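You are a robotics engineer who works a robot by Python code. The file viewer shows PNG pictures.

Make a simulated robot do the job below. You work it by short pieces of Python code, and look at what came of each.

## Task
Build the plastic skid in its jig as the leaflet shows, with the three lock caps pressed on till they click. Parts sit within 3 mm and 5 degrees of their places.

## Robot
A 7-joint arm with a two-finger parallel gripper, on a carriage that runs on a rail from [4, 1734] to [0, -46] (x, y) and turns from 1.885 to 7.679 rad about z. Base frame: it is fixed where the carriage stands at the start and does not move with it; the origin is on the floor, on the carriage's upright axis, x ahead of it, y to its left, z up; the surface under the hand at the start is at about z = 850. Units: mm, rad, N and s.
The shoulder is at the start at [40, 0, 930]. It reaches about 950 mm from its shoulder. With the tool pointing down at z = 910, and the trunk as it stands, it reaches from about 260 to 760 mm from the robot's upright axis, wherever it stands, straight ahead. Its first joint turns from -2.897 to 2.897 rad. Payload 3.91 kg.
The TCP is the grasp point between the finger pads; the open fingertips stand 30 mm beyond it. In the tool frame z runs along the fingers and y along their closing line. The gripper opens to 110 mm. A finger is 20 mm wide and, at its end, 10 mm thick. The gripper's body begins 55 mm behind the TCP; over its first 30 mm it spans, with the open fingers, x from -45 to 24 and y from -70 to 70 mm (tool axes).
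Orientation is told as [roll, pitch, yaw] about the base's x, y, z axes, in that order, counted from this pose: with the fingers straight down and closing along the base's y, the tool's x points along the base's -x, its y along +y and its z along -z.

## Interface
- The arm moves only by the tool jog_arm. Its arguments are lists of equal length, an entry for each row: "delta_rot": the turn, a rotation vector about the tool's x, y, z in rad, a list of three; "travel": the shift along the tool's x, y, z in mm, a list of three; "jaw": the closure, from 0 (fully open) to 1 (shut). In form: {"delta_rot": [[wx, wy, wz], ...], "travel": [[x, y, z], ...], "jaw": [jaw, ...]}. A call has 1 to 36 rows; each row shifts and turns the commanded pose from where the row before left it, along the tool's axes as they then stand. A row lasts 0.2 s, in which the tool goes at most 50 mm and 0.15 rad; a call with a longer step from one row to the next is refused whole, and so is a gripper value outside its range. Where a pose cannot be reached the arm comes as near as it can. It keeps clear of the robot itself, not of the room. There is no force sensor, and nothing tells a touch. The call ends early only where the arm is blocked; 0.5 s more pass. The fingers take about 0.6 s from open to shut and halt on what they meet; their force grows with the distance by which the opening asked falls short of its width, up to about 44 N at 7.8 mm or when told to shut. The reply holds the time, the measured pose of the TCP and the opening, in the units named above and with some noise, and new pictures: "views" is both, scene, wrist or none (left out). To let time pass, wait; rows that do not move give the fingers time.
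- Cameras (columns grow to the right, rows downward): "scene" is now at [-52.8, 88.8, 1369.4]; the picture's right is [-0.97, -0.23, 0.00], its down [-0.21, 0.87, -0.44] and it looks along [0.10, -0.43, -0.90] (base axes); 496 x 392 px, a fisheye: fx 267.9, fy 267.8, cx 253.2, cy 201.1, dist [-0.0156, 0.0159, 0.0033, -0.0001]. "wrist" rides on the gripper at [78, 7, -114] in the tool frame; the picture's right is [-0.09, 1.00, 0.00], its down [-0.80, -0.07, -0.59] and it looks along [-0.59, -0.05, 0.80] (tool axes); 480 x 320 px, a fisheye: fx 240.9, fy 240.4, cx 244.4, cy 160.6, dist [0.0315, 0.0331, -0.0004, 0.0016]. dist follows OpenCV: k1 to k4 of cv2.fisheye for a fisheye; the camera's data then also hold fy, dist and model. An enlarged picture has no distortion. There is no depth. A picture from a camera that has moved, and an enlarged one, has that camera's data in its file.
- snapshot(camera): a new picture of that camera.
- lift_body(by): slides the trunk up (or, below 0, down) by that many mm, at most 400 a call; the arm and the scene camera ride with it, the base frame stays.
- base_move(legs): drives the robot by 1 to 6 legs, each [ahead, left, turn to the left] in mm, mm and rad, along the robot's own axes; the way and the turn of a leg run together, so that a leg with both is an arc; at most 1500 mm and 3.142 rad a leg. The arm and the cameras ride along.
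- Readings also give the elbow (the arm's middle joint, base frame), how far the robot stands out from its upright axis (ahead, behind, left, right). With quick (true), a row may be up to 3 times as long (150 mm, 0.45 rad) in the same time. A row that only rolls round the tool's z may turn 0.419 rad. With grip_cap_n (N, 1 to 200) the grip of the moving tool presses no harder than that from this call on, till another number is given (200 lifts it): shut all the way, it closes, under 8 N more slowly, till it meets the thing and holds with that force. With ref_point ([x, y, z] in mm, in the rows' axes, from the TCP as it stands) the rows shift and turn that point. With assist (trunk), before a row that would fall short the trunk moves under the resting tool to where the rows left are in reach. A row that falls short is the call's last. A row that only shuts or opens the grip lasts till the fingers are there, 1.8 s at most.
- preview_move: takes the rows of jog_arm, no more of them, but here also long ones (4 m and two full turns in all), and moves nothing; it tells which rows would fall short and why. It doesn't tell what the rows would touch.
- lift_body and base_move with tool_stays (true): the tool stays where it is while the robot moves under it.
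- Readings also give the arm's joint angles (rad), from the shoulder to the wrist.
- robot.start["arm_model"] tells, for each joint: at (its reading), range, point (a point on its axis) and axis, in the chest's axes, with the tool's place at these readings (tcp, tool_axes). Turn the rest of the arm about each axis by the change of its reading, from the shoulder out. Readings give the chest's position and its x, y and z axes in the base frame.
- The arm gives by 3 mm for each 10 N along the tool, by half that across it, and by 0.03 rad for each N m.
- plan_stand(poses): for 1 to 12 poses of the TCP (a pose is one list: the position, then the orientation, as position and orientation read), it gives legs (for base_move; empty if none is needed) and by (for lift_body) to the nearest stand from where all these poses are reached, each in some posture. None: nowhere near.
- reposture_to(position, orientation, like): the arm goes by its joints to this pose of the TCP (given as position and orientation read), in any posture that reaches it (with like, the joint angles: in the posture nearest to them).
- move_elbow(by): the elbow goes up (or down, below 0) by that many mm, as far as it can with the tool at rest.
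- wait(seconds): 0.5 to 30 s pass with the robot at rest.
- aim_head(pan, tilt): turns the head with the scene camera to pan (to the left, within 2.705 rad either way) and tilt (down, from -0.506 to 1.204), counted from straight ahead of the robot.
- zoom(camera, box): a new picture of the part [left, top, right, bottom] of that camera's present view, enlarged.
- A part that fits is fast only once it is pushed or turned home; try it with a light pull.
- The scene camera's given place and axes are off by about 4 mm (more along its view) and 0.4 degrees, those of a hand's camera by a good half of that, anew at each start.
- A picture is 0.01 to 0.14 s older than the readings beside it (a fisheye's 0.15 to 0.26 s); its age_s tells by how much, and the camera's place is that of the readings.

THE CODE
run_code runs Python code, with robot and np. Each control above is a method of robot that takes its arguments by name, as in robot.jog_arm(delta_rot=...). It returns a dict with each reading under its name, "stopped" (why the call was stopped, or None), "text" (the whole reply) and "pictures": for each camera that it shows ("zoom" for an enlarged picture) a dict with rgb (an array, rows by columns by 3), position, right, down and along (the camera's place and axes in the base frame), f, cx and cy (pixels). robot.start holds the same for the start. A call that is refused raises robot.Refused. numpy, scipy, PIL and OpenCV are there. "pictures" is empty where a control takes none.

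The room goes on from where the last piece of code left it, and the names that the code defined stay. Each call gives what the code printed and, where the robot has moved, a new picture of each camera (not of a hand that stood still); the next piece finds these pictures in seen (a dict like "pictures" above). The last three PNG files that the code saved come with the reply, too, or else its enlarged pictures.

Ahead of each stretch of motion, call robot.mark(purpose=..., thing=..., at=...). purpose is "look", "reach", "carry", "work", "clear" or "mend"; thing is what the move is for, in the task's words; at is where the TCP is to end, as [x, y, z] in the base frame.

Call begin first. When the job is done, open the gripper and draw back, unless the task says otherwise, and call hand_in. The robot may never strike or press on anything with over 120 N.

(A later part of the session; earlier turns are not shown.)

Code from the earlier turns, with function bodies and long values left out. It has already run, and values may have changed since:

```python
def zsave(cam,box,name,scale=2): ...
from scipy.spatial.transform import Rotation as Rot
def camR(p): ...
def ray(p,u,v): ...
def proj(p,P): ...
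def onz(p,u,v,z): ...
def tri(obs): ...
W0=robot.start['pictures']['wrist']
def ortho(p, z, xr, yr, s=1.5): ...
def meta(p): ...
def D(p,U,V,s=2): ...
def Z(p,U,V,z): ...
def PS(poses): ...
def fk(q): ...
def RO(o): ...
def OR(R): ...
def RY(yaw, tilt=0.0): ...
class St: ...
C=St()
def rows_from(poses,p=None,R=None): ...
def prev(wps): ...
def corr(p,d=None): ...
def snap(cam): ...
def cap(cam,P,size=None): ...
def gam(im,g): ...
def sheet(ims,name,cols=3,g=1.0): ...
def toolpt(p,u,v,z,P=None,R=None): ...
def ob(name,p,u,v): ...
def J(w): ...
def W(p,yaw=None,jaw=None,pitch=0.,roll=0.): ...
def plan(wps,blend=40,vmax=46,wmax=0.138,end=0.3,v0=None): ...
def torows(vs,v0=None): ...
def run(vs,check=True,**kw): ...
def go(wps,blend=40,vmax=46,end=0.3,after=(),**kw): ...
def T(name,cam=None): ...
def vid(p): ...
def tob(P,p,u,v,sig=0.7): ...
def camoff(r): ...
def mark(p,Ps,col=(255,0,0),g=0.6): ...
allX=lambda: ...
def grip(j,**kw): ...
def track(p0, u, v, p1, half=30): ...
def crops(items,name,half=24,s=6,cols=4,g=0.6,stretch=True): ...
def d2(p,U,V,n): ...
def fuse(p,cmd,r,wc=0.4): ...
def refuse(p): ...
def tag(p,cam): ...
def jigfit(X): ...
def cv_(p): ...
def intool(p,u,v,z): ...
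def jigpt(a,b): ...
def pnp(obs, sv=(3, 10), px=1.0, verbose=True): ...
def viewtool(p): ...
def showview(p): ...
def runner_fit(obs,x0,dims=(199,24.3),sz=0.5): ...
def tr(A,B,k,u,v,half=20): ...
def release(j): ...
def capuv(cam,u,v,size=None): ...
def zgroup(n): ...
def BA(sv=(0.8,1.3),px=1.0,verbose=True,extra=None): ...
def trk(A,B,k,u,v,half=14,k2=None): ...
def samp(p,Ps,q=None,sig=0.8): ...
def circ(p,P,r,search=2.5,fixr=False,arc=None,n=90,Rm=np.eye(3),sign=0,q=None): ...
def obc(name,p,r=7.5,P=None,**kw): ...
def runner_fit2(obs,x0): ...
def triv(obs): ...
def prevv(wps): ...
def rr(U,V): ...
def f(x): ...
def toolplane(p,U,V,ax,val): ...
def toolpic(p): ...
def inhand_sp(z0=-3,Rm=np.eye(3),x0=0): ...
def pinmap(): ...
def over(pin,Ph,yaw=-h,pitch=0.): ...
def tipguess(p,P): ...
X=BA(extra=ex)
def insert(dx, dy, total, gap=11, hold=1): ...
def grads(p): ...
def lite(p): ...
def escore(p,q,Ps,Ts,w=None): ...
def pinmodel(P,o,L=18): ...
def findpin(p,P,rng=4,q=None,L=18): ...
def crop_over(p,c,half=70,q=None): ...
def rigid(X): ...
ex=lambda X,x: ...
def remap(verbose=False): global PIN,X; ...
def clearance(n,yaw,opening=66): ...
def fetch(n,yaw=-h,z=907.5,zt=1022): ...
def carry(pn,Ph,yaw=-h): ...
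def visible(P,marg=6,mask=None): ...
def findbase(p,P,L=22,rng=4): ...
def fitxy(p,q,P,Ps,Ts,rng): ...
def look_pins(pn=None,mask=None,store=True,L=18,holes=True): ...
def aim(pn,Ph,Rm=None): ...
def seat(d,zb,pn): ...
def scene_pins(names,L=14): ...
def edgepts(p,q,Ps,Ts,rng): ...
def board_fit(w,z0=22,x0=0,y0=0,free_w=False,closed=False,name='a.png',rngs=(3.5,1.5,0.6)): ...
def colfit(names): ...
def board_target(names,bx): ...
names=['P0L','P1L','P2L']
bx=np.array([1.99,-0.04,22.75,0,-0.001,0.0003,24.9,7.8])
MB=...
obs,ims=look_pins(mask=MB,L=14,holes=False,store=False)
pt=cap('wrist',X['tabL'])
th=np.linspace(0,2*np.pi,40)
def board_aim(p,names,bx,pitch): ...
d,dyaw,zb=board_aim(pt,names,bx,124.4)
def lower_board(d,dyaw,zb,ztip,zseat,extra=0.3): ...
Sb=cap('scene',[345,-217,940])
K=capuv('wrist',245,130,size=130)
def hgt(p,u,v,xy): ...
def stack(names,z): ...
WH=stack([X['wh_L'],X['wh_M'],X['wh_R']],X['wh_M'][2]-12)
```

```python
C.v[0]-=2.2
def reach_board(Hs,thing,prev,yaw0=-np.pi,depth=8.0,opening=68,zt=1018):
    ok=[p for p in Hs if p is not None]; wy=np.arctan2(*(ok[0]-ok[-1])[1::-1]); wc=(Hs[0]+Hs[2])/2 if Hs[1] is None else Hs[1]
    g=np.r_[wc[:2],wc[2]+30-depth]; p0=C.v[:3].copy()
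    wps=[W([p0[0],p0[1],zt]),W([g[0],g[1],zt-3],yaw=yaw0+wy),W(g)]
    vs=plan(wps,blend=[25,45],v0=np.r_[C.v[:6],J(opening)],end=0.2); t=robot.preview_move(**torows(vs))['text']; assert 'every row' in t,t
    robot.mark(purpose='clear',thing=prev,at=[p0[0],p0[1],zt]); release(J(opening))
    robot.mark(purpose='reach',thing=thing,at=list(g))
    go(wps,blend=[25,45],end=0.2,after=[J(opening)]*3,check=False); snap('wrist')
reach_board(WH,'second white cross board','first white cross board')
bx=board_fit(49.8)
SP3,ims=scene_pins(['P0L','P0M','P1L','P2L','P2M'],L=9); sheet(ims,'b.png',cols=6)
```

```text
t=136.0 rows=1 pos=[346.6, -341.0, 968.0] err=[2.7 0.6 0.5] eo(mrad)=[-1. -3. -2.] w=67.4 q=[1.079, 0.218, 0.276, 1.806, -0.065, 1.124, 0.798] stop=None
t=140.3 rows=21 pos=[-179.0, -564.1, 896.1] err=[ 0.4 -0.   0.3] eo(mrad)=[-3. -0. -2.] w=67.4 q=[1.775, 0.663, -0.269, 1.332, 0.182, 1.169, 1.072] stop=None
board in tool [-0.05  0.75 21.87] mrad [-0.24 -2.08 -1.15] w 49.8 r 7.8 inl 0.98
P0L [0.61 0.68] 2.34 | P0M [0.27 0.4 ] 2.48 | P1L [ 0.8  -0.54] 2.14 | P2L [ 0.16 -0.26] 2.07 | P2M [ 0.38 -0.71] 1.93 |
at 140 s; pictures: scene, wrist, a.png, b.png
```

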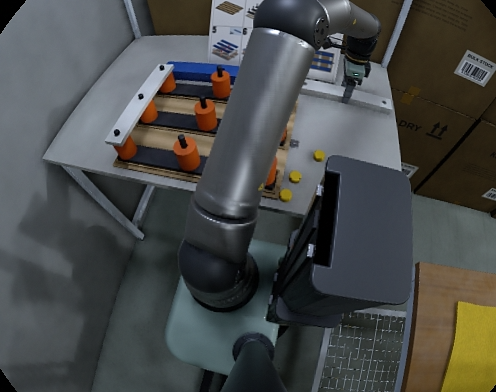

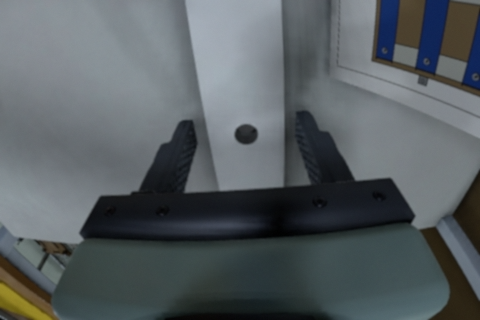

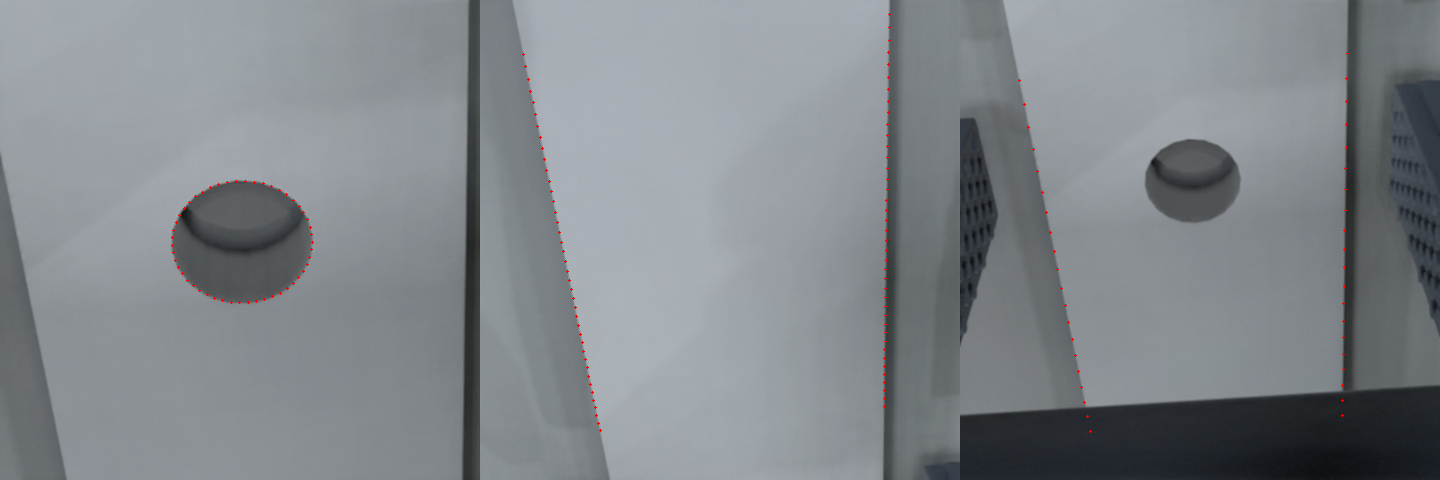

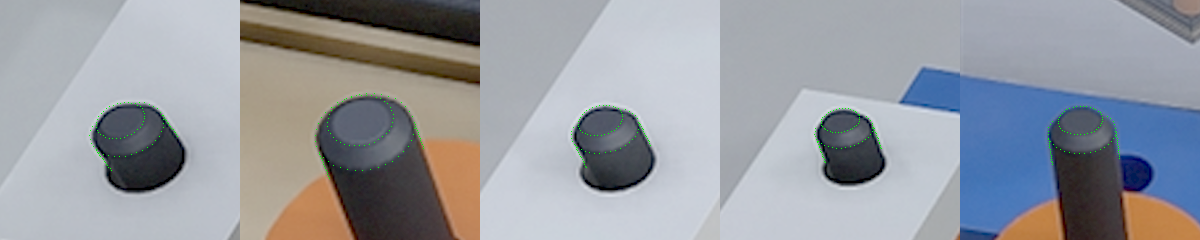

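```python
def carry_board(names,bx,thing,zseat,zc=1030,gap=11):
    t,yw,zt=board_target(names,bx); zh=zt+gap+12+bx[2]; p0=C.v[:3].copy()
    robot.mark(purpose='carry',thing=thing,at=[t[0],t[1],zseat+12+bx[2]])
    return go([W([p0[0],p0[1],zc]),W([t[0],t[1],zc],yaw=yw),W([t[0],t[1],zh])],blend=[45,(zc-zh)*0.85],after=[1,1,1])
grip(1.0); snap('wrist')
bx=board_fit(49.8,z0=bx[2],x0=bx[0],closed=True,name='b.png')
names=['P0M','P1M','P2M']
carry_board(names,bx,'second white cross board',930.3)
obs,ims=look_pins(mask=MB,L=9,holes=False,store=False); sheet(ims,'a.png',cols=5)
pnp(obs,sv=(1.5,1.5))
d,dyaw,zb=board_aim(obs[0][0],names,bx,124.4)
_=board_fit(49.8,z0=bx[2],x0=bx[0],closed=True,name='b.png',rngs=(0.7,0.5))
```

```text
t=141.3 rows=1 pos=[-179.0, -564.3, 896.3] err=[ 0.4 -0.2  0.5] eo(mrad)=[-1. -0. -2.] w=49.7 q=[1.775, 0.665, -0.269, 1.33, 0.182, 1.171, 1.072] stop=None
board in tool [-0.03 -0.03 22.06] mrad [-0.31 -2.15 -1.11] w 49.8 r 7.81 inl 0.97
t=145.4 rows=19 pos=[168.6, -340.8, 1011.3] err=[-0.2  0.8  1. ] eo(mrad)=[-2.  0. -3.] w=49.7 q=[1.292, -0.061, 0.079, 2.004, 0.003, 1.196, 0.37] stop=None
P1L [1.56 0.07] 2.7 | P1R [0.33 0.48] 3.25 | res [-0.1 -0.2  0.   0.2]
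true tcp [ 168.09 -341.95 1009.94] minus cmd [-0.73 -0.38 -0.32] rot err [-1.53  1.19 -2.69]
holes(bottom) [[ 169.36 -217.66  975.42]
 [ 168.02 -342.05  975.88]
 [ 166.68 -466.45  976.34]] 
err [[ 0.75 -0.08]
 [ 0.13  0.88]
 [ 1.42  0.56]] 
shift [0.77 0.45] dyaw 2.7 tilt mrad -3.7
board in tool [ 0.15 -0.08 21.88] mrad [-0.1  -2.67 -0.93] w 49.8 r 7.76 inl 0.98
at 145 s; pictures: scene, wrist, a.png, b.png
```

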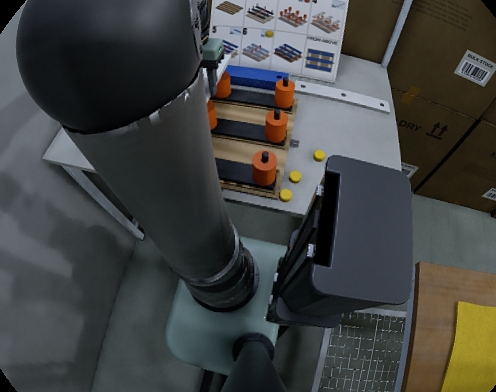

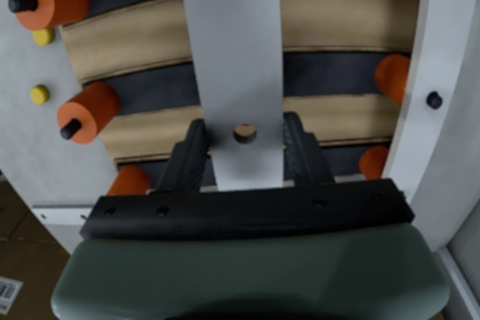

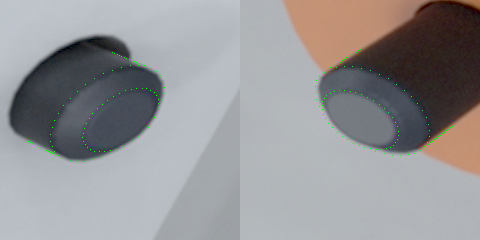

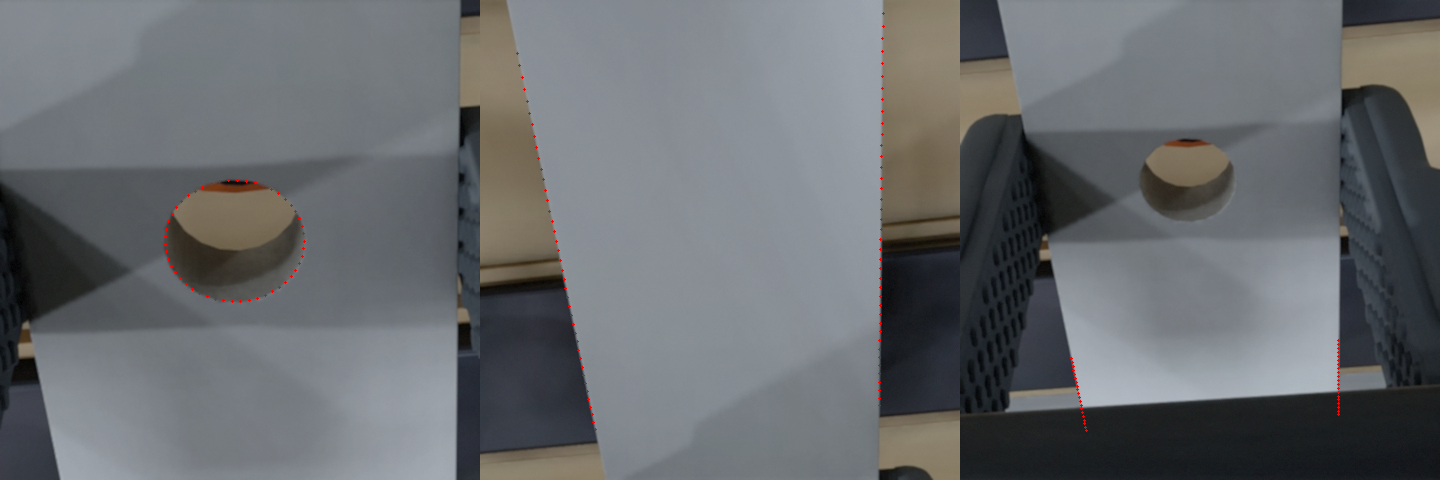

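```python
lower_board(d,dyaw,zb,965.2,930.3,extra=0.8)
WH=stack(WH,X['wh_M'][2]-24)
snap('wrist'); K=capuv('wrist',245,130,size=130); Sb=cap('scene',[168,-440,940]); sheet([Sb,K],'b.png',g=0.7)
```

```text
t=147.6 rows=11 pos=[170.8, -340.5, 966.3] err=[1.2 0.6 2.4] eo(mrad)=[ 0.  0. -2.] w=49.7 q=[1.279, -0.019, 0.073, 2.091, 0.002, 1.068, 0.37] stop=None
[ -52.01 -562.46  861.8 ] 7.4 0.58
[-176.5  -563.89  861.8 ] 7.51 0.8
[-301.09 -565.32  861.8 ] 7.49 0.76
at 148 s; pictures: scene, wrist, a.png, b.png
```

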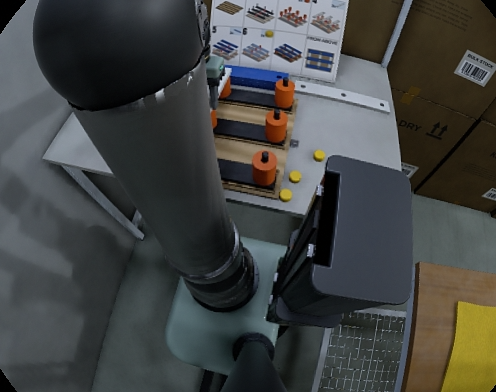

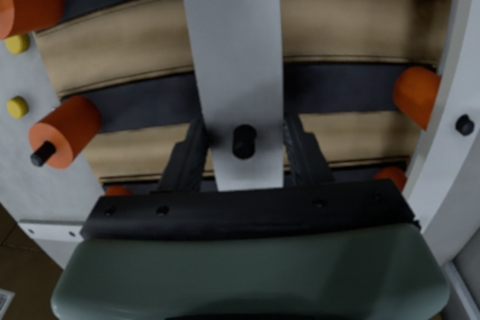

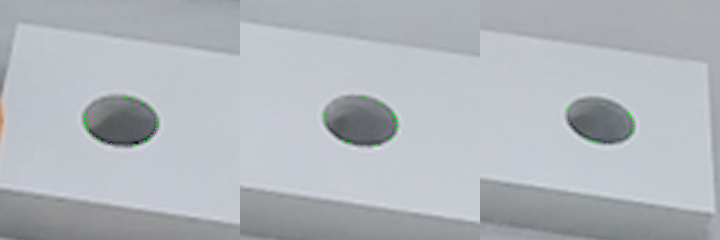

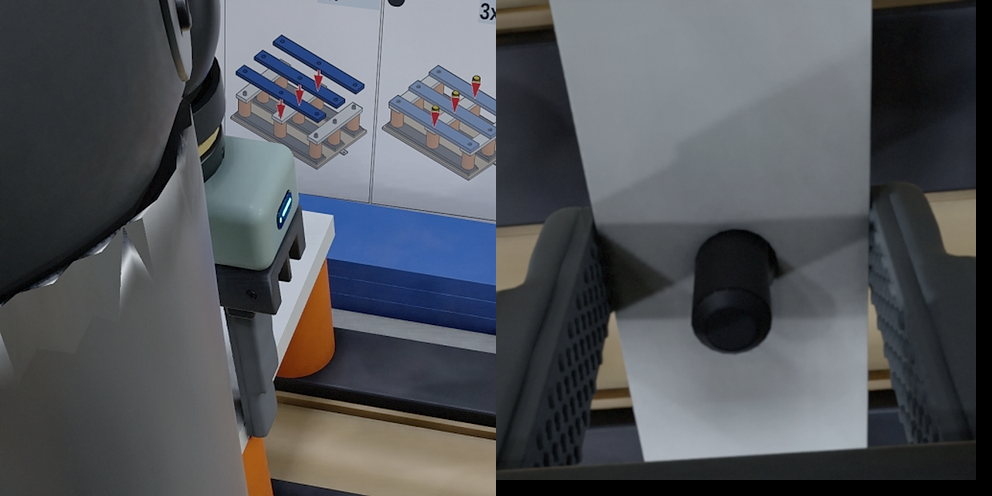

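```python
reach_board(WH,'third white cross board','second white cross board',zt=1024)
bx=board_fit(49.8)
SP3,ims=scene_pins(['P0L','P0M','P1L','P1M','P2L','P2M'],L=9); sheet(ims,'b.png',cols=6)
```

```text
t=148.2 rows=1 pos=[170.0, -342.1, 963.9] err=[ 0.4 -1.   0. ] eo(mrad)=[ 0.  0. -2.] w=68.0 q=[1.279, -0.016, 0.073, 2.093, 0.002, 1.065, 0.37] stop=None
t=152.3 rows=20 pos=[-176.2, -563.9, 881.4] err=[ 0.3 -0.  -2.4] eo(mrad)=[1. 4. 3.] w=68.0 q=[1.778, 0.674, -0.253, 1.353, 0.168, 1.138, 1.08] stop=None
board in tool [ 0.37  0.72 20.35] mrad [-0.4   1.09  2.97] w 49.8 r 7.78 inl 0.98
P0L [0.23 0.79] 2.33 | P0M [-0.02  0.41] 2.78 | P1L [ 0.63 -0.29] 2.17 | P1M [ 1.06 -0.44] 2.6 | P2L [-0.29  0.12] 2.1 | P2M [-0.07 -0.07] 2.22 |
at 152 s; pictures: scene, wrist, a.png, b.png
```

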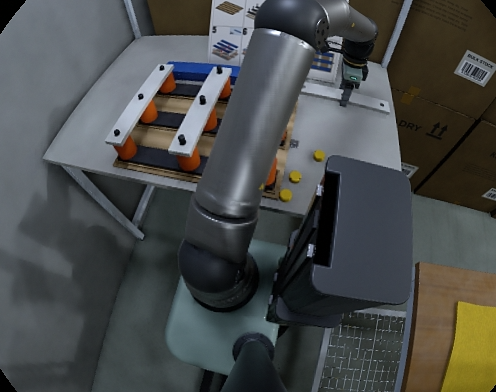

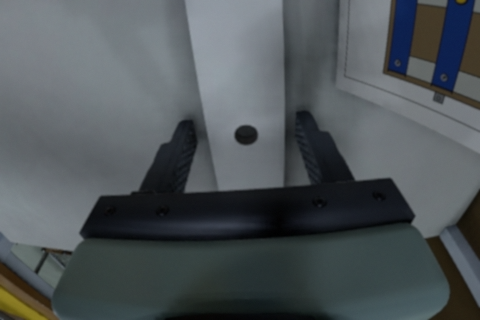

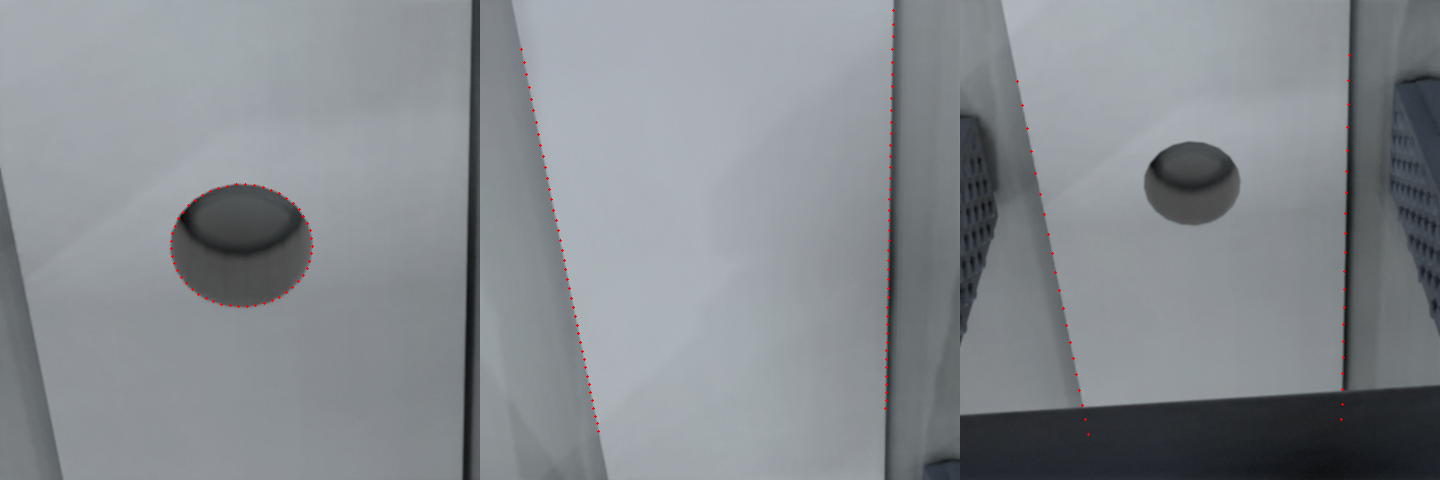

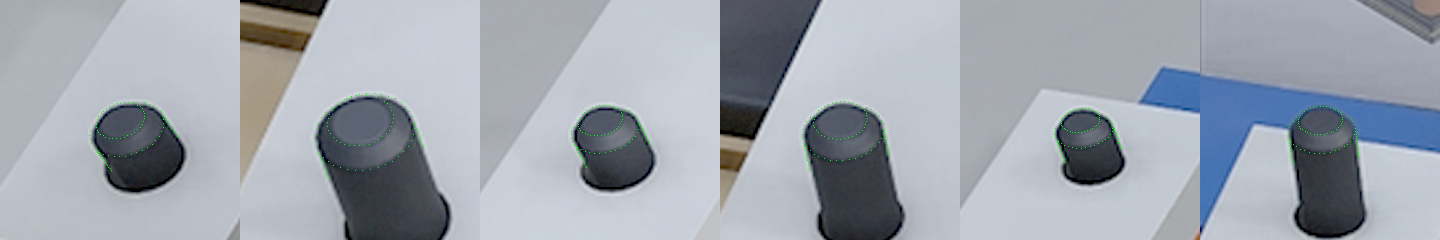

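```python
for n,dd in dict(P0L=(.2,.7),P0M=(0,.4),P0R=(0,.1),P1L=(.7,-.3),P1M=(.8,-.4),P1R=(.8,-.3),P2L=(-.2,0),P2M=(-.1,0),P2R=(-.1,0)).items(): PIN[n][:2]+=dd
grip(1.0); snap('wrist')
bx=board_fit(49.8,z0=bx[2],x0=bx[0],closed=True,name='b.png')
names=['P0R','P1R','P2R']
carry_board(names,bx,'third white cross board',930.3,zc=1022)
obs,ims=look_pins(mask=MB,L=9,holes=False,store=False)
pt=cap('wrist',X['tabR']); ct=circ(pt,X['tabR'],4.8,search=2.5); print(ct['P']-X['tabR'],ct['r'],ct['frac']); ct['pts']=ct['P']+ct['r']*np.c_[np.cos(th),np.sin(th),0*th]; ims.append(crop_over(pt,ct))
if ct['frac']>0.6: obs.append((pt,*ct['uv'],X['tabR']))
sheet(ims,'a.png',cols=5)
pnp(obs,sv=(1.5,1.5))
d,dyaw,zb=board_aim(obs[0][0],names,bx,124.4)
snap('scene'); Pt,Rt=viewtool(pt); Hn=Pt+Rt@(bx[:3]+[124.4,0,0]); Sb=cap('scene',Hn); c=circ(Sb,Hn,7.7); print('scene near hole',c,Hn)
sheet([mark(Sb,[Hn])],'b.png')
```

```text
t=153.3 rows=1 pos=[-176.2, -563.9, 881.6] err=[ 0.3 -0.  -2.2] eo(mrad)=[6. 3. 2.] w=49.9 q=[1.777, 0.674, -0.253, 1.351, 0.168, 1.14, 1.08] stop=None
board in tool [ 0.43 -0.03 20.6 ] mrad [-0.62  0.97  2.7 ] w 49.8 r 7.78 inl 0.94
t=157.2 rows=19 pos=[-6.2, -340.6, 996.4] err=[-0.5  1.  -1.6] eo(mrad)=[-7.  4. -5.] w=49.9 q=[1.592, -0.105, -0.101, 2.091, -0.014, 1.15, -0.106] stop=None
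P1M [ 0.28 -0.32] 3.39 | [-0.85 -0.11  0.  ] 4.562173871177613 0.5888888888888889
res [-0. -0.]
true tcp [  -5.94 -341.22  996.85] minus cmd [-0.27  0.4  -1.16] rot err [-4.14  2.8  -4.68]
holes(bottom) [[  -4.4  -216.53  963.85]
 [  -6.04 -340.92  964.24]
 [  -7.68 -465.31  964.64]] 
err [[-0.2  -0.73]
 [ 0.29 -0.16]
 [ 0.97  0.04]] 
shift [ 0.35 -0.28] dyaw 4.7 tilt mrad -3.2
scene near hole {'P': array([  -3.77, -216.25,  975.73]), 'r': np.float64(7.737662690979574), 'rms': np.float64(0.10216409473475989), 'frac': np.float64(0.9777777777777777), 'uv': array([240.04, 259.01])} [  -4.71 -216.49  975.73]
at 157 s; pictures: scene, wrist, a.png, b.png
```

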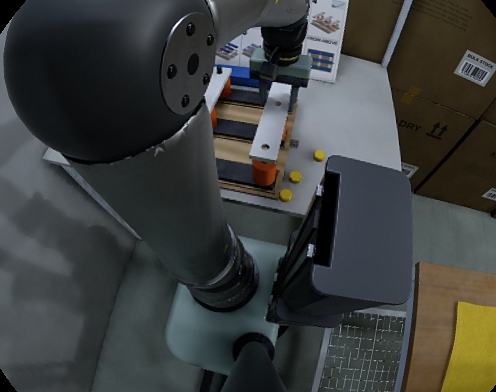

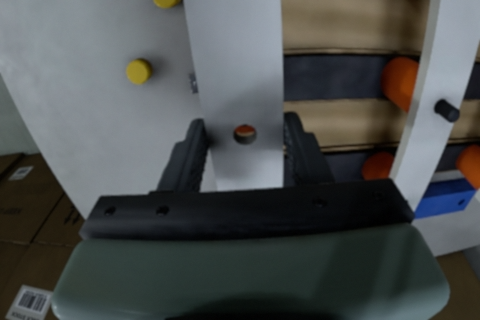

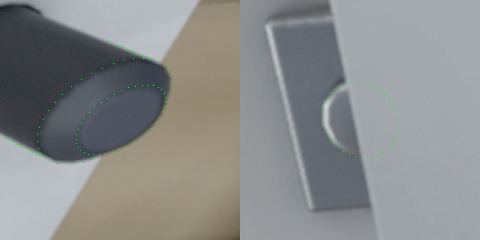

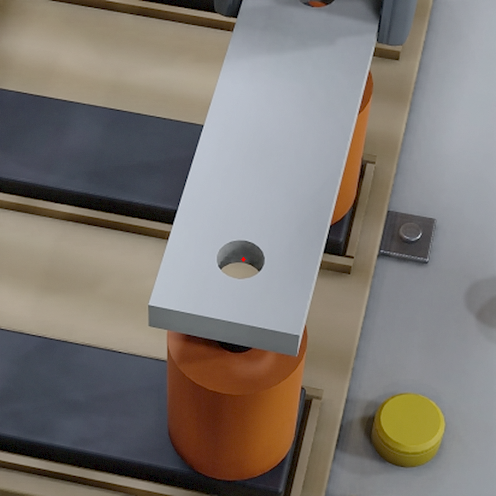

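```python
lower_board(d+[-0.85,0],dyaw,zb,954.4,930.3,extra=0.8)
snap('scene'); Sb=cap('scene',[-5,-240,940]); sheet([Sb],'b.png',g=0.7)
print(X['bh_L'],X['bh_R'])
```

```text
t=159.3 rows=10 pos=[-5.7, -341.5, 964.4] err=[0.5 0.4 1.1] eo(mrad)=[-1.  2. -3.] w=49.9 q=[1.583, -0.068, -0.112, 2.149, -0.01, 1.059, -0.117] stop=None
[ 370.49 -559.56  885.68] [  21.8  -557.04  885.68]
at 159 s; pictures: scene, wrist, b.png
```

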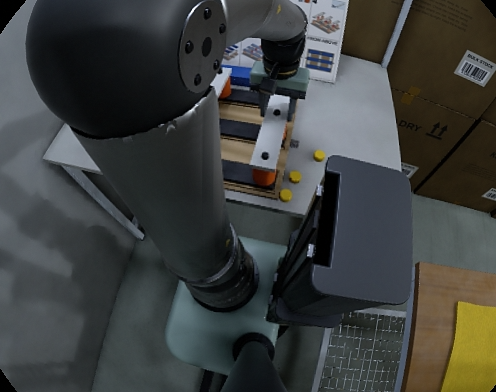

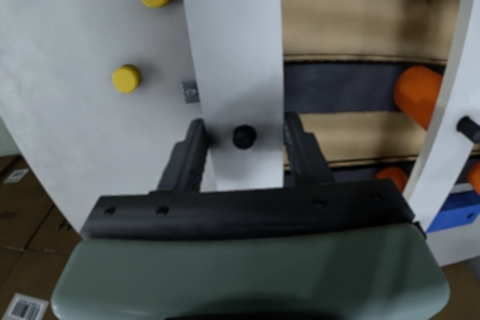

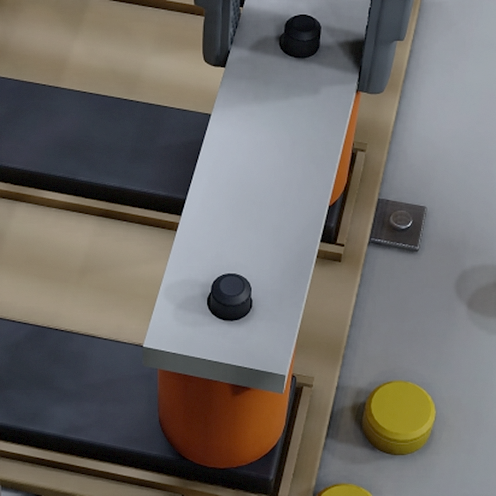

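```python
q=toolpic(tag(W0,'wrist')); 
for u,v in [(97,195),(390,178)]:
    dd=ray(q,u,v); print(q['position']+dd*(24-q['position'][0])/dd[0])
BH=[X['bh_L'].copy(),None,X['bh_R'].copy()]
reach_board(BH,'first blue deck board','third white cross board',yaw0=0,opening=70,zt=1020)
bx=board_fit(54,free_w=True)
bx=board_fit(54)
```

```text
[ 24.   -56.21 -55.11]
[ 24.    53.75 -55.93]
t=159.9 rows=1 pos=[-4.5, -341.2, 961.1] err=[ 1.7  0.7 -2.2] eo(mrad)=[ 0.  2. -3.] w=69.8 q=[1.583, -0.066, -0.112, 2.154, -0.01, 1.052, -0.115] stop=None
t=163.8 rows=19 pos=[195.5, -558.8, 906.8] err=[-0.6 -0.5 -0.9] eo(mrad)=[-4.  3. -2.] w=69.8 q=[1.436, 0.581, 0.211, 1.431, -0.131, 1.14, -1.196] stop=None
board in tool [ 1.69  0.76 22.  ] mrad [-0.68  0.82 -1.72] w 54.81 r 7.92 inl 0.93
board in tool [ 2.83  0.84 19.99] mrad [-0.58  0.86 -1.79] w 54.0 r 7.81 inl 0.93
at 164 s; pictures: scene, wrist, a.png
```

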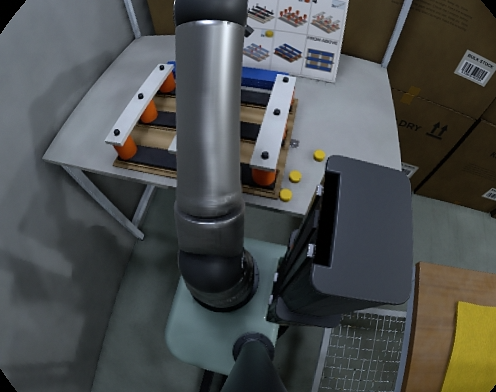

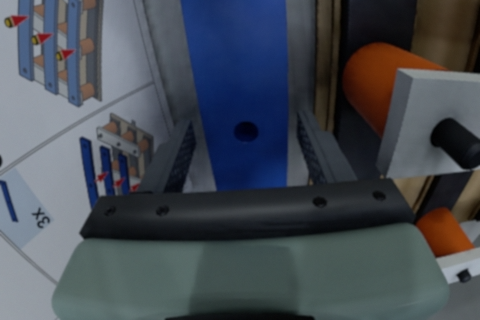

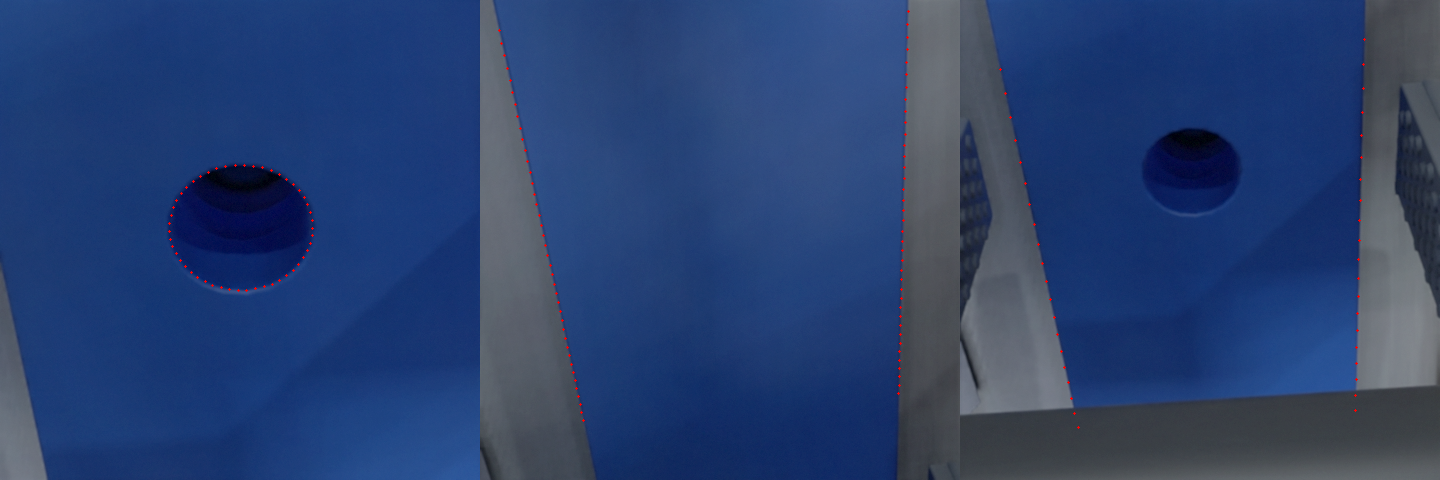

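```python
r=grip(1.0); snap('wrist')
obs,ims=look_pins(mask=MB,L=9,holes=False,store=False)
p=cap('wrist',PIN['P2L']); c=findpin(p,PIN['P2L'],L=9); print('P2L',c['P']-PIN['P2L'],c['ratio']); ims.append(crop_over(p,c)); obs.append((p,*c['uv'],PIN['P2L']))
sheet(ims,'b.png')
pnp(obs,sv=(1.5,1.5))
bx=board_fit(r['gripper_width'],z0=21,x0=2,closed=True)
```

```text
t=164.8 rows=1 pos=[195.6, -558.8, 906.9] err=[-0.5 -0.5 -0.8] eo(mrad)=[-6.  3. -2.] w=54.8 q=[1.436, 0.581, 0.211, 1.431, -0.131, 1.14, -1.196] stop=None
P1L [0.88 1.89] 2.63 | P2L [0.11 1.6  0.  ] 1.097416311002715
res [ 0.2 -0.5 -0.3  0.3]
true tcp [ 195.82 -560.83  907.52] minus cmd [-0.33 -2.53 -0.16] rot err [-4.94  2.29 -1.97]
board in tool [ 1.18 -0.07 21.86] mrad [-0.42  1.04 -1.77] w 54.8 r 7.94 inl 0.92
at 165 s; pictures: scene, wrist, b.png, a.png
```

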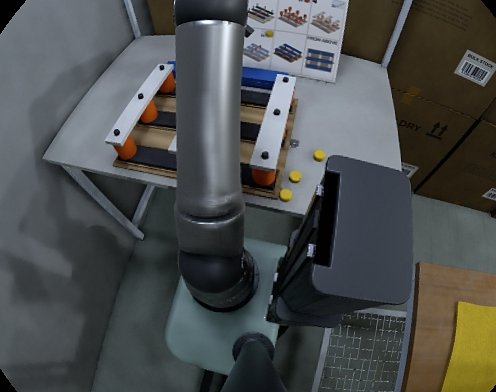

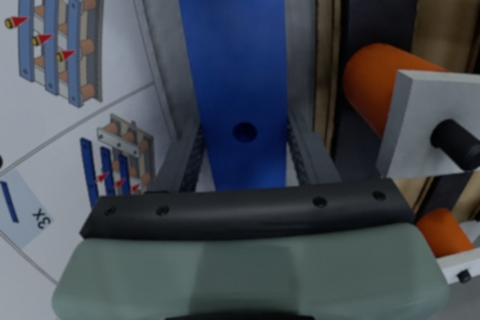

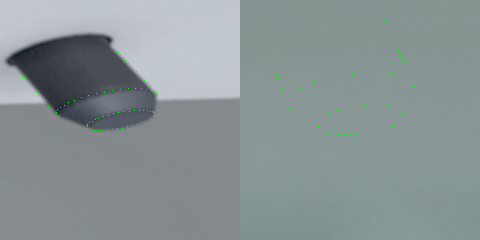

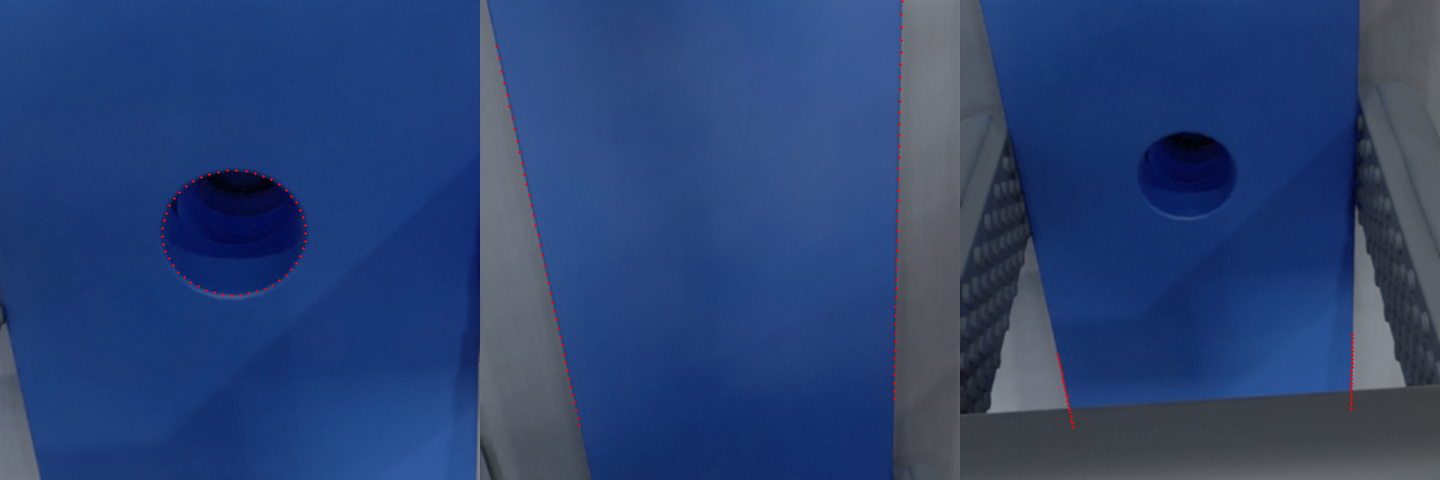

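```python
names=['P0R','P0M','P0L']
carry_board(names,bx,'first blue deck board',942.3)
obs,ims=look_pins(mask=MB,L=9,holes=False,store=False); sheet(ims,'a.png',cols=5)
pnp(obs,sv=(1.5,1.5))
d,dyaw,zb=board_aim(obs[0][0],names,bx,174.5)
_=board_fit(54.8,z0=bx[2],x0=bx[0],closed=True,name='b.png',rngs=(0.9,0.5))
```

```text
t=168.2 rows=15 pos=[173.7, -218.2, 1012.4] err=[ 2.3 -0.9  2.3] eo(mrad)=[ 1.  3. -3.] w=54.8 q=[1.433, -0.379, 0.305, 2.264, 0.117, 1.244, -1.183] stop=None
P1M [-0.36  0.54] 3.51 | res [-0.  0.]
true tcp [ 173.04 -218.02 1011.58] minus cmd [ 1.69 -0.74  1.52] rot err [ 0.86  1.63 -1.73]
holes(bottom) [[  -2.7  -217.66  978.19]
 [ 171.8  -218.05  977.72]
 [ 346.29 -218.43  977.25]] 
err [[-1.9   0.4 ]
 [-1.69  0.7 ]
 [-1.29  1.  ]] 
shift [-1.63  0.7 ] dyaw 1.7 tilt mrad 2.7
board in tool [ 1.25 -0.08 21.72] mrad [-0.52  1.47 -1.92] w 54.8 r 7.92 inl 0.95
at 168 s; pictures: scene, wrist, a.png, b.png
```

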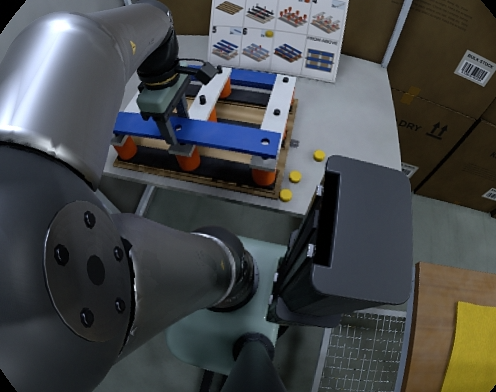

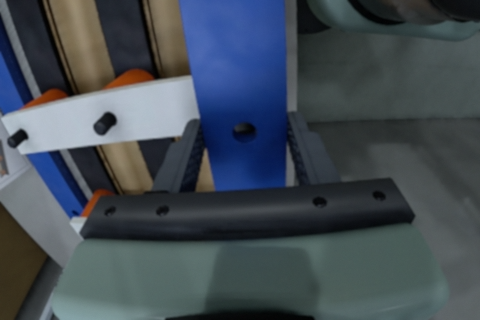

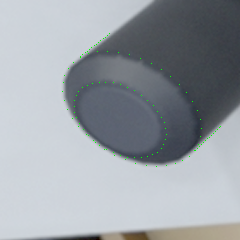

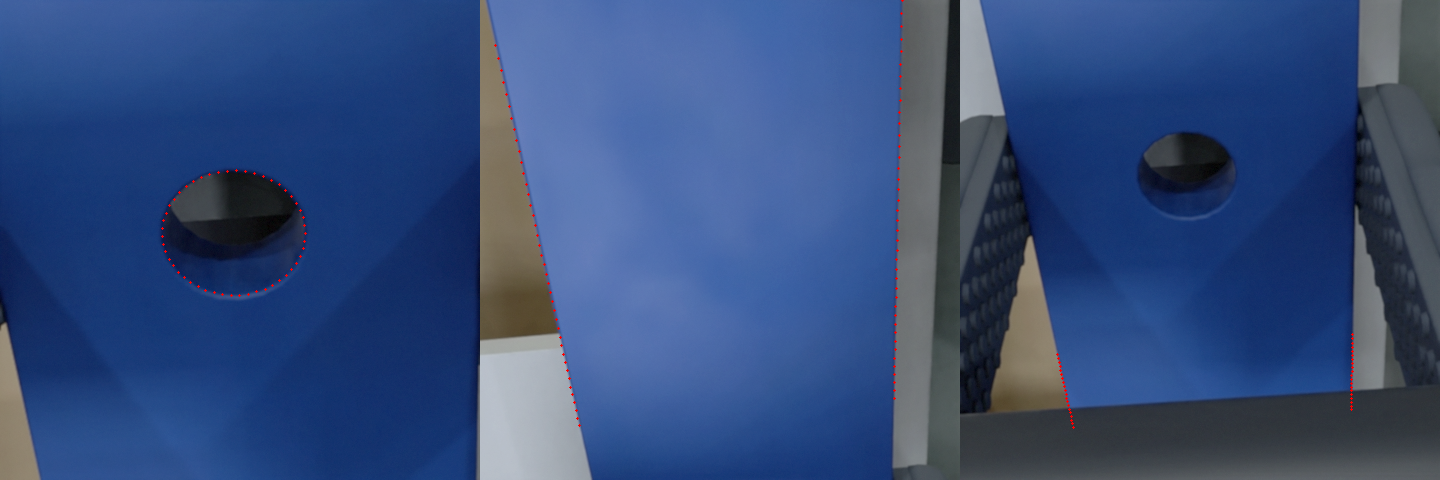

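```python
def scene_holes(p,bx,pitch,names):
    snap('scene'); Pt,Rt=viewtool(p); Rb=Rt@Rot.from_euler('xyz',bx[3:6]).as_matrix(); c0=Pt+Rt@bx[:3]; ims=[]
    for s,n in zip((1,0,-1),names):
        Hn=c0+Rb@[s*pitch,0,0]; Sb=cap('scene',Hn); c=circ(Sb,Hn,7.8,search=2.5)
        if c: print(n,'scene-wrist',(c['P']-Hn)[:2],'pin-hole',(PIN[n]-c['P'])[:2],round(c['r'],2),round(c['frac'],2)); c['pts']=c['P']+c['r']*np.c_[np.cos(th),np.sin(th),0*th]; ims.append(crop_over(Sb,c,half=45))
    return ims
p=cap('wrist',PIN['P2M']); c=findpin(p,PIN['P2M'],L=12); print('P2M',c['P']-PIN['P2M'],c['ratio']); 
if c['ratio']>1.8: obs.append((p,*c['uv'],PIN['P2M'])); pnp(obs,sv=(1.5,1.5)); d,dyaw,zb=board_aim(obs[0][0],names,bx,174.5)
ims=scene_holes(obs[0][0],bx,174.5,names)+[crop_over(p,c)]; sheet(ims,'a.png',cols=4)
```

```text
P2M [ 0.02 -0.57  0.  ] 3.4232580926774823
res [-0.2  0.1  0.2 -0.1]
true tcp [ 173.29 -218.45 1011.04] minus cmd [ 1.94 -1.17  0.98] rot err [ 1.08  1.63 -1.65]
holes(bottom) [[  -2.46 -218.1   977.65]
 [ 172.04 -218.47  977.18]
 [ 346.54 -218.85  976.71]] 
err [[-2.15  0.84]
 [-1.94  1.13]
 [-1.54  1.42]] 
shift [-1.87  1.13] dyaw 1.7 tilt mrad 2.7
P0R scene-wrist [-0.58 -0.11] pin-hole [-1.6   0.97] 7.82 0.93
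P0M scene-wrist [-0.48 -0.55] pin-hole [-1.48  1.7 ] 7.77 0.73
P0L scene-wrist [-2.81 -0.64] pin-hole [1.24 2.08] 8.18 0.34
at 168 s; pictures: a.png
```

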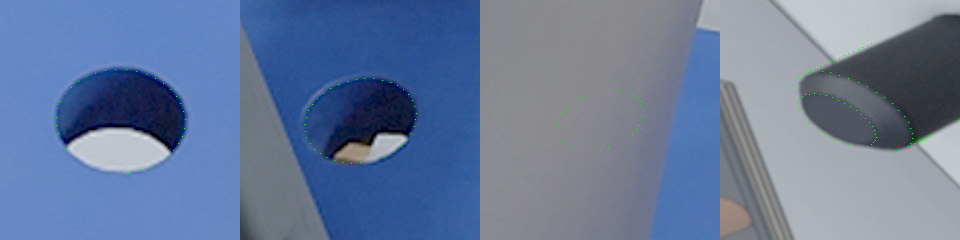

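```python
def lower_blue(d,dyaw,zb,extra=0.8):
    v=C.v.copy(); v[0]+=d[0]; v[1]+=d[1]; v[5]+=dyaw; z0=v[2]; gap=zb-965.2; total=zb-942.3+extra
    ds=[gap*0.3,gap*0.75,gap+2,gap+7,gap+11.5,gap+15.5,gap+20.5]+[total]*3
    vs=[]
    for k in ds: u=v.copy(); u[2]=z0-k; vs.append(u)
    return run(vs)
lower_blue(np.array([-1.7,1.25]),0.0018,zb)
snap('scene'); snap('wrist'); sheet([cap('scene',[-5,-217,950]),cap('scene',[170,-217,950]),capuv('wrist',245,130,size=130)],'b.png',g=0.7)
BH=stack([X['bh_L'],(X['bh_L']+X['bh_R'])/2,X['bh_R']],X['bh_L'][2]-12)
```

```text
t=170.3 rows=10 pos=[171.9, -215.7, 975.2] err=[2.2 0.3 0.8] eo(mrad)=[-4.  2. -2.] w=54.8 q=[1.417, -0.356, 0.309, 2.349, 0.113, 1.133, -1.171] stop=None
[ 369.74 -560.58  873.68] 7.49 0.34
[ 203.79 -556.72  873.68] 7.43 0.43
none
at 170 s; pictures: scene, wrist, b.png, a.png
```

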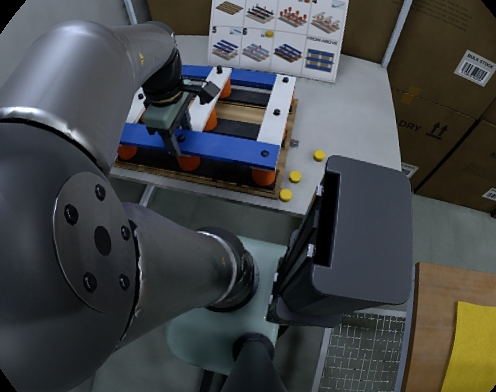

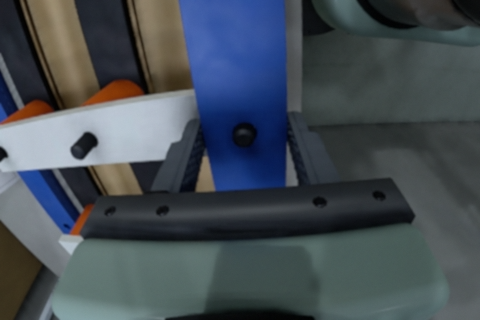

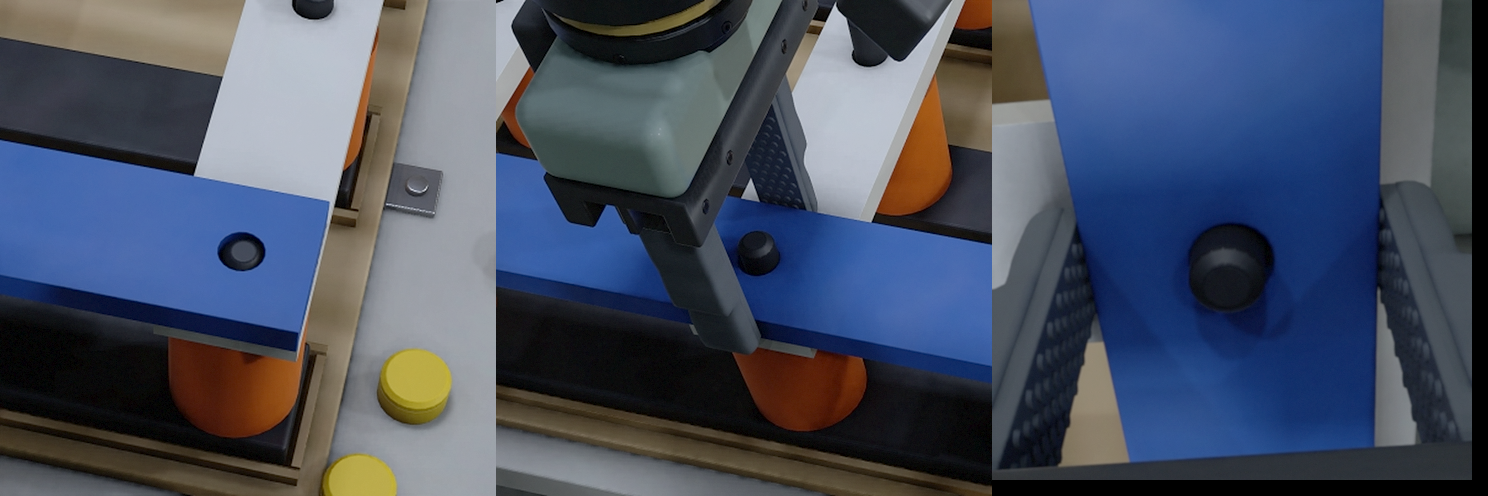

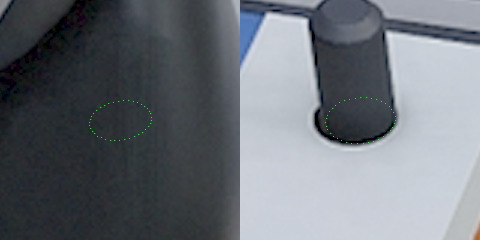

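```python
BH=[X['bh_L']+[2.8,0,-12],None,X['bh_R']+[2.8,0,-12]]
reach_board(BH,'second blue deck board','first blue deck board',yaw0=0,opening=70,zt=1020)
bx=board_fit(54.8)
```

```text
t=170.9 rows=1 pos=[172.1, -215.8, 973.0] err=[ 2.4  0.2 -1.4] eo(mrad)=[-9.  0. -5.] w=69.6 q=[1.417, -0.356, 0.311, 2.356, 0.113, 1.121, -1.169] stop=None
t=174.2 rows=16 pos=[200.7, -558.3, 894.0] err=[ 1.8 -0.  -1.7] eo(mrad)=[ 3.  1. -5.] w=69.7 q=[1.443, 0.597, 0.229, 1.443, -0.143, 1.119, -1.178] stop=None
board in tool [ 1.1  -0.44 21.55] mrad [-0.52  1.46 -4.72] w 54.8 r 7.92 inl 0.94
at 174 s; pictures: scene, wrist, a.png
```

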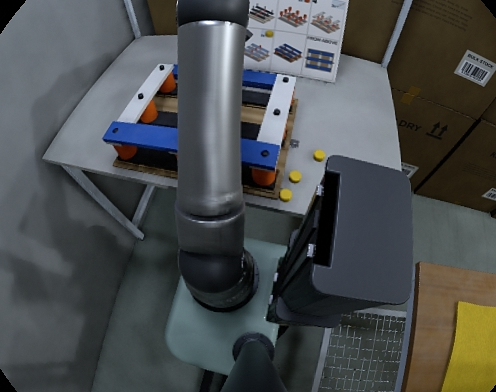

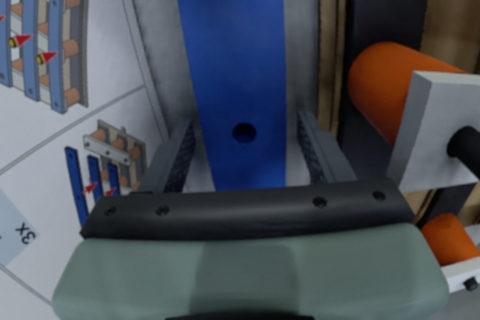

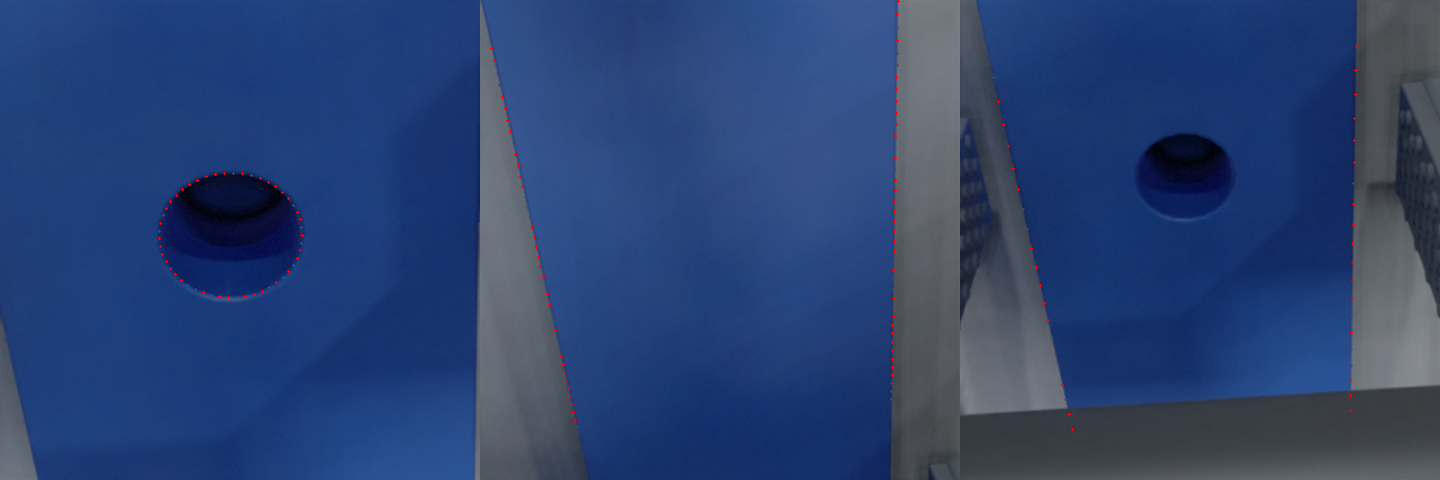

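```python
r=grip(1.0); snap('wrist')
bx=board_fit(54.8,z0=bx[2],x0=bx[0],closed=True,name='b.png')
names=['P1R','P1M','P1L']
carry_board(names,bx,'second blue deck board',942.3)
obs,ims=look_pins(mask=MB,L=9,holes=False,store=False)
pnp(obs,sv=(1.5,1.5))
d,dyaw,zb=board_aim(obs[0][0],names,bx,174.5)
_=board_fit(54.8,z0=bx[2],x0=bx[0],closed=True,name='b.png',rngs=(0.9,0.5))
ims+=scene_holes(obs[0][0],bx,174.5,names); sheet(ims,'a.png',cols=5)
```

```text
t=175.2 rows=1 pos=[200.7, -558.3, 894.1] err=[ 1.8 -0.  -1.6] eo(mrad)=[ 3.  1. -5.] w=54.8 q=[1.443, 0.597, 0.229, 1.443, -0.143, 1.121, -1.178] stop=None
board in tool [ 1.03 -0.06 21.75] mrad [-0.06  0.79 -4.94] w 54.8 r 7.94 inl 0.9
t=177.9 rows=13 pos=[170.5, -341.0, 1006.2] err=[ 0.5  0.5 -3.7] eo(mrad)=[ 3.  1. -5.] w=54.8 q=[1.429, -0.054, 0.216, 2.009, 0.01, 1.187, -1.206] stop=None
P0M [0.75 1.97] 2.14 | P2M [ 0.71 -1.81] 3.21 | res [-0.1 -0.   0.1 -0. ]
true tcp [ 170.69 -341.25 1005.24] minus cmd [ 0.74  0.2  -4.7 ] rot err [ 1.72  1.02 -4.42]
holes(bottom) [[  -4.88 -340.07  971.81]
 [ 169.61 -341.24  971.5 ]
 [ 344.11 -342.4   971.18]] 
err [[-0.87 -1.  ]
 [-0.66 -0.33]
 [-0.55  0.54]] 
shift [-0.69 -0.27] dyaw 4.4 tilt mrad 1.8
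board in tool [ 1.14 -0.06 21.58] mrad [-0.09  0.49 -4.93] w 54.8 r 7.9 inl 0.96
P1R scene-wrist [-0.59 -0.23] pin-hole [-0.31 -0.75] 7.75 0.9
P1M scene-wrist [-0.71 -1.29] pin-hole [0.02 0.98] 7.1 0.48
P1L scene-wrist [-0.84 -0.03] pin-hole [0.27 0.59] 7.5 0.44
at 178 s; pictures: scene, wrist, b.png, a.png
```

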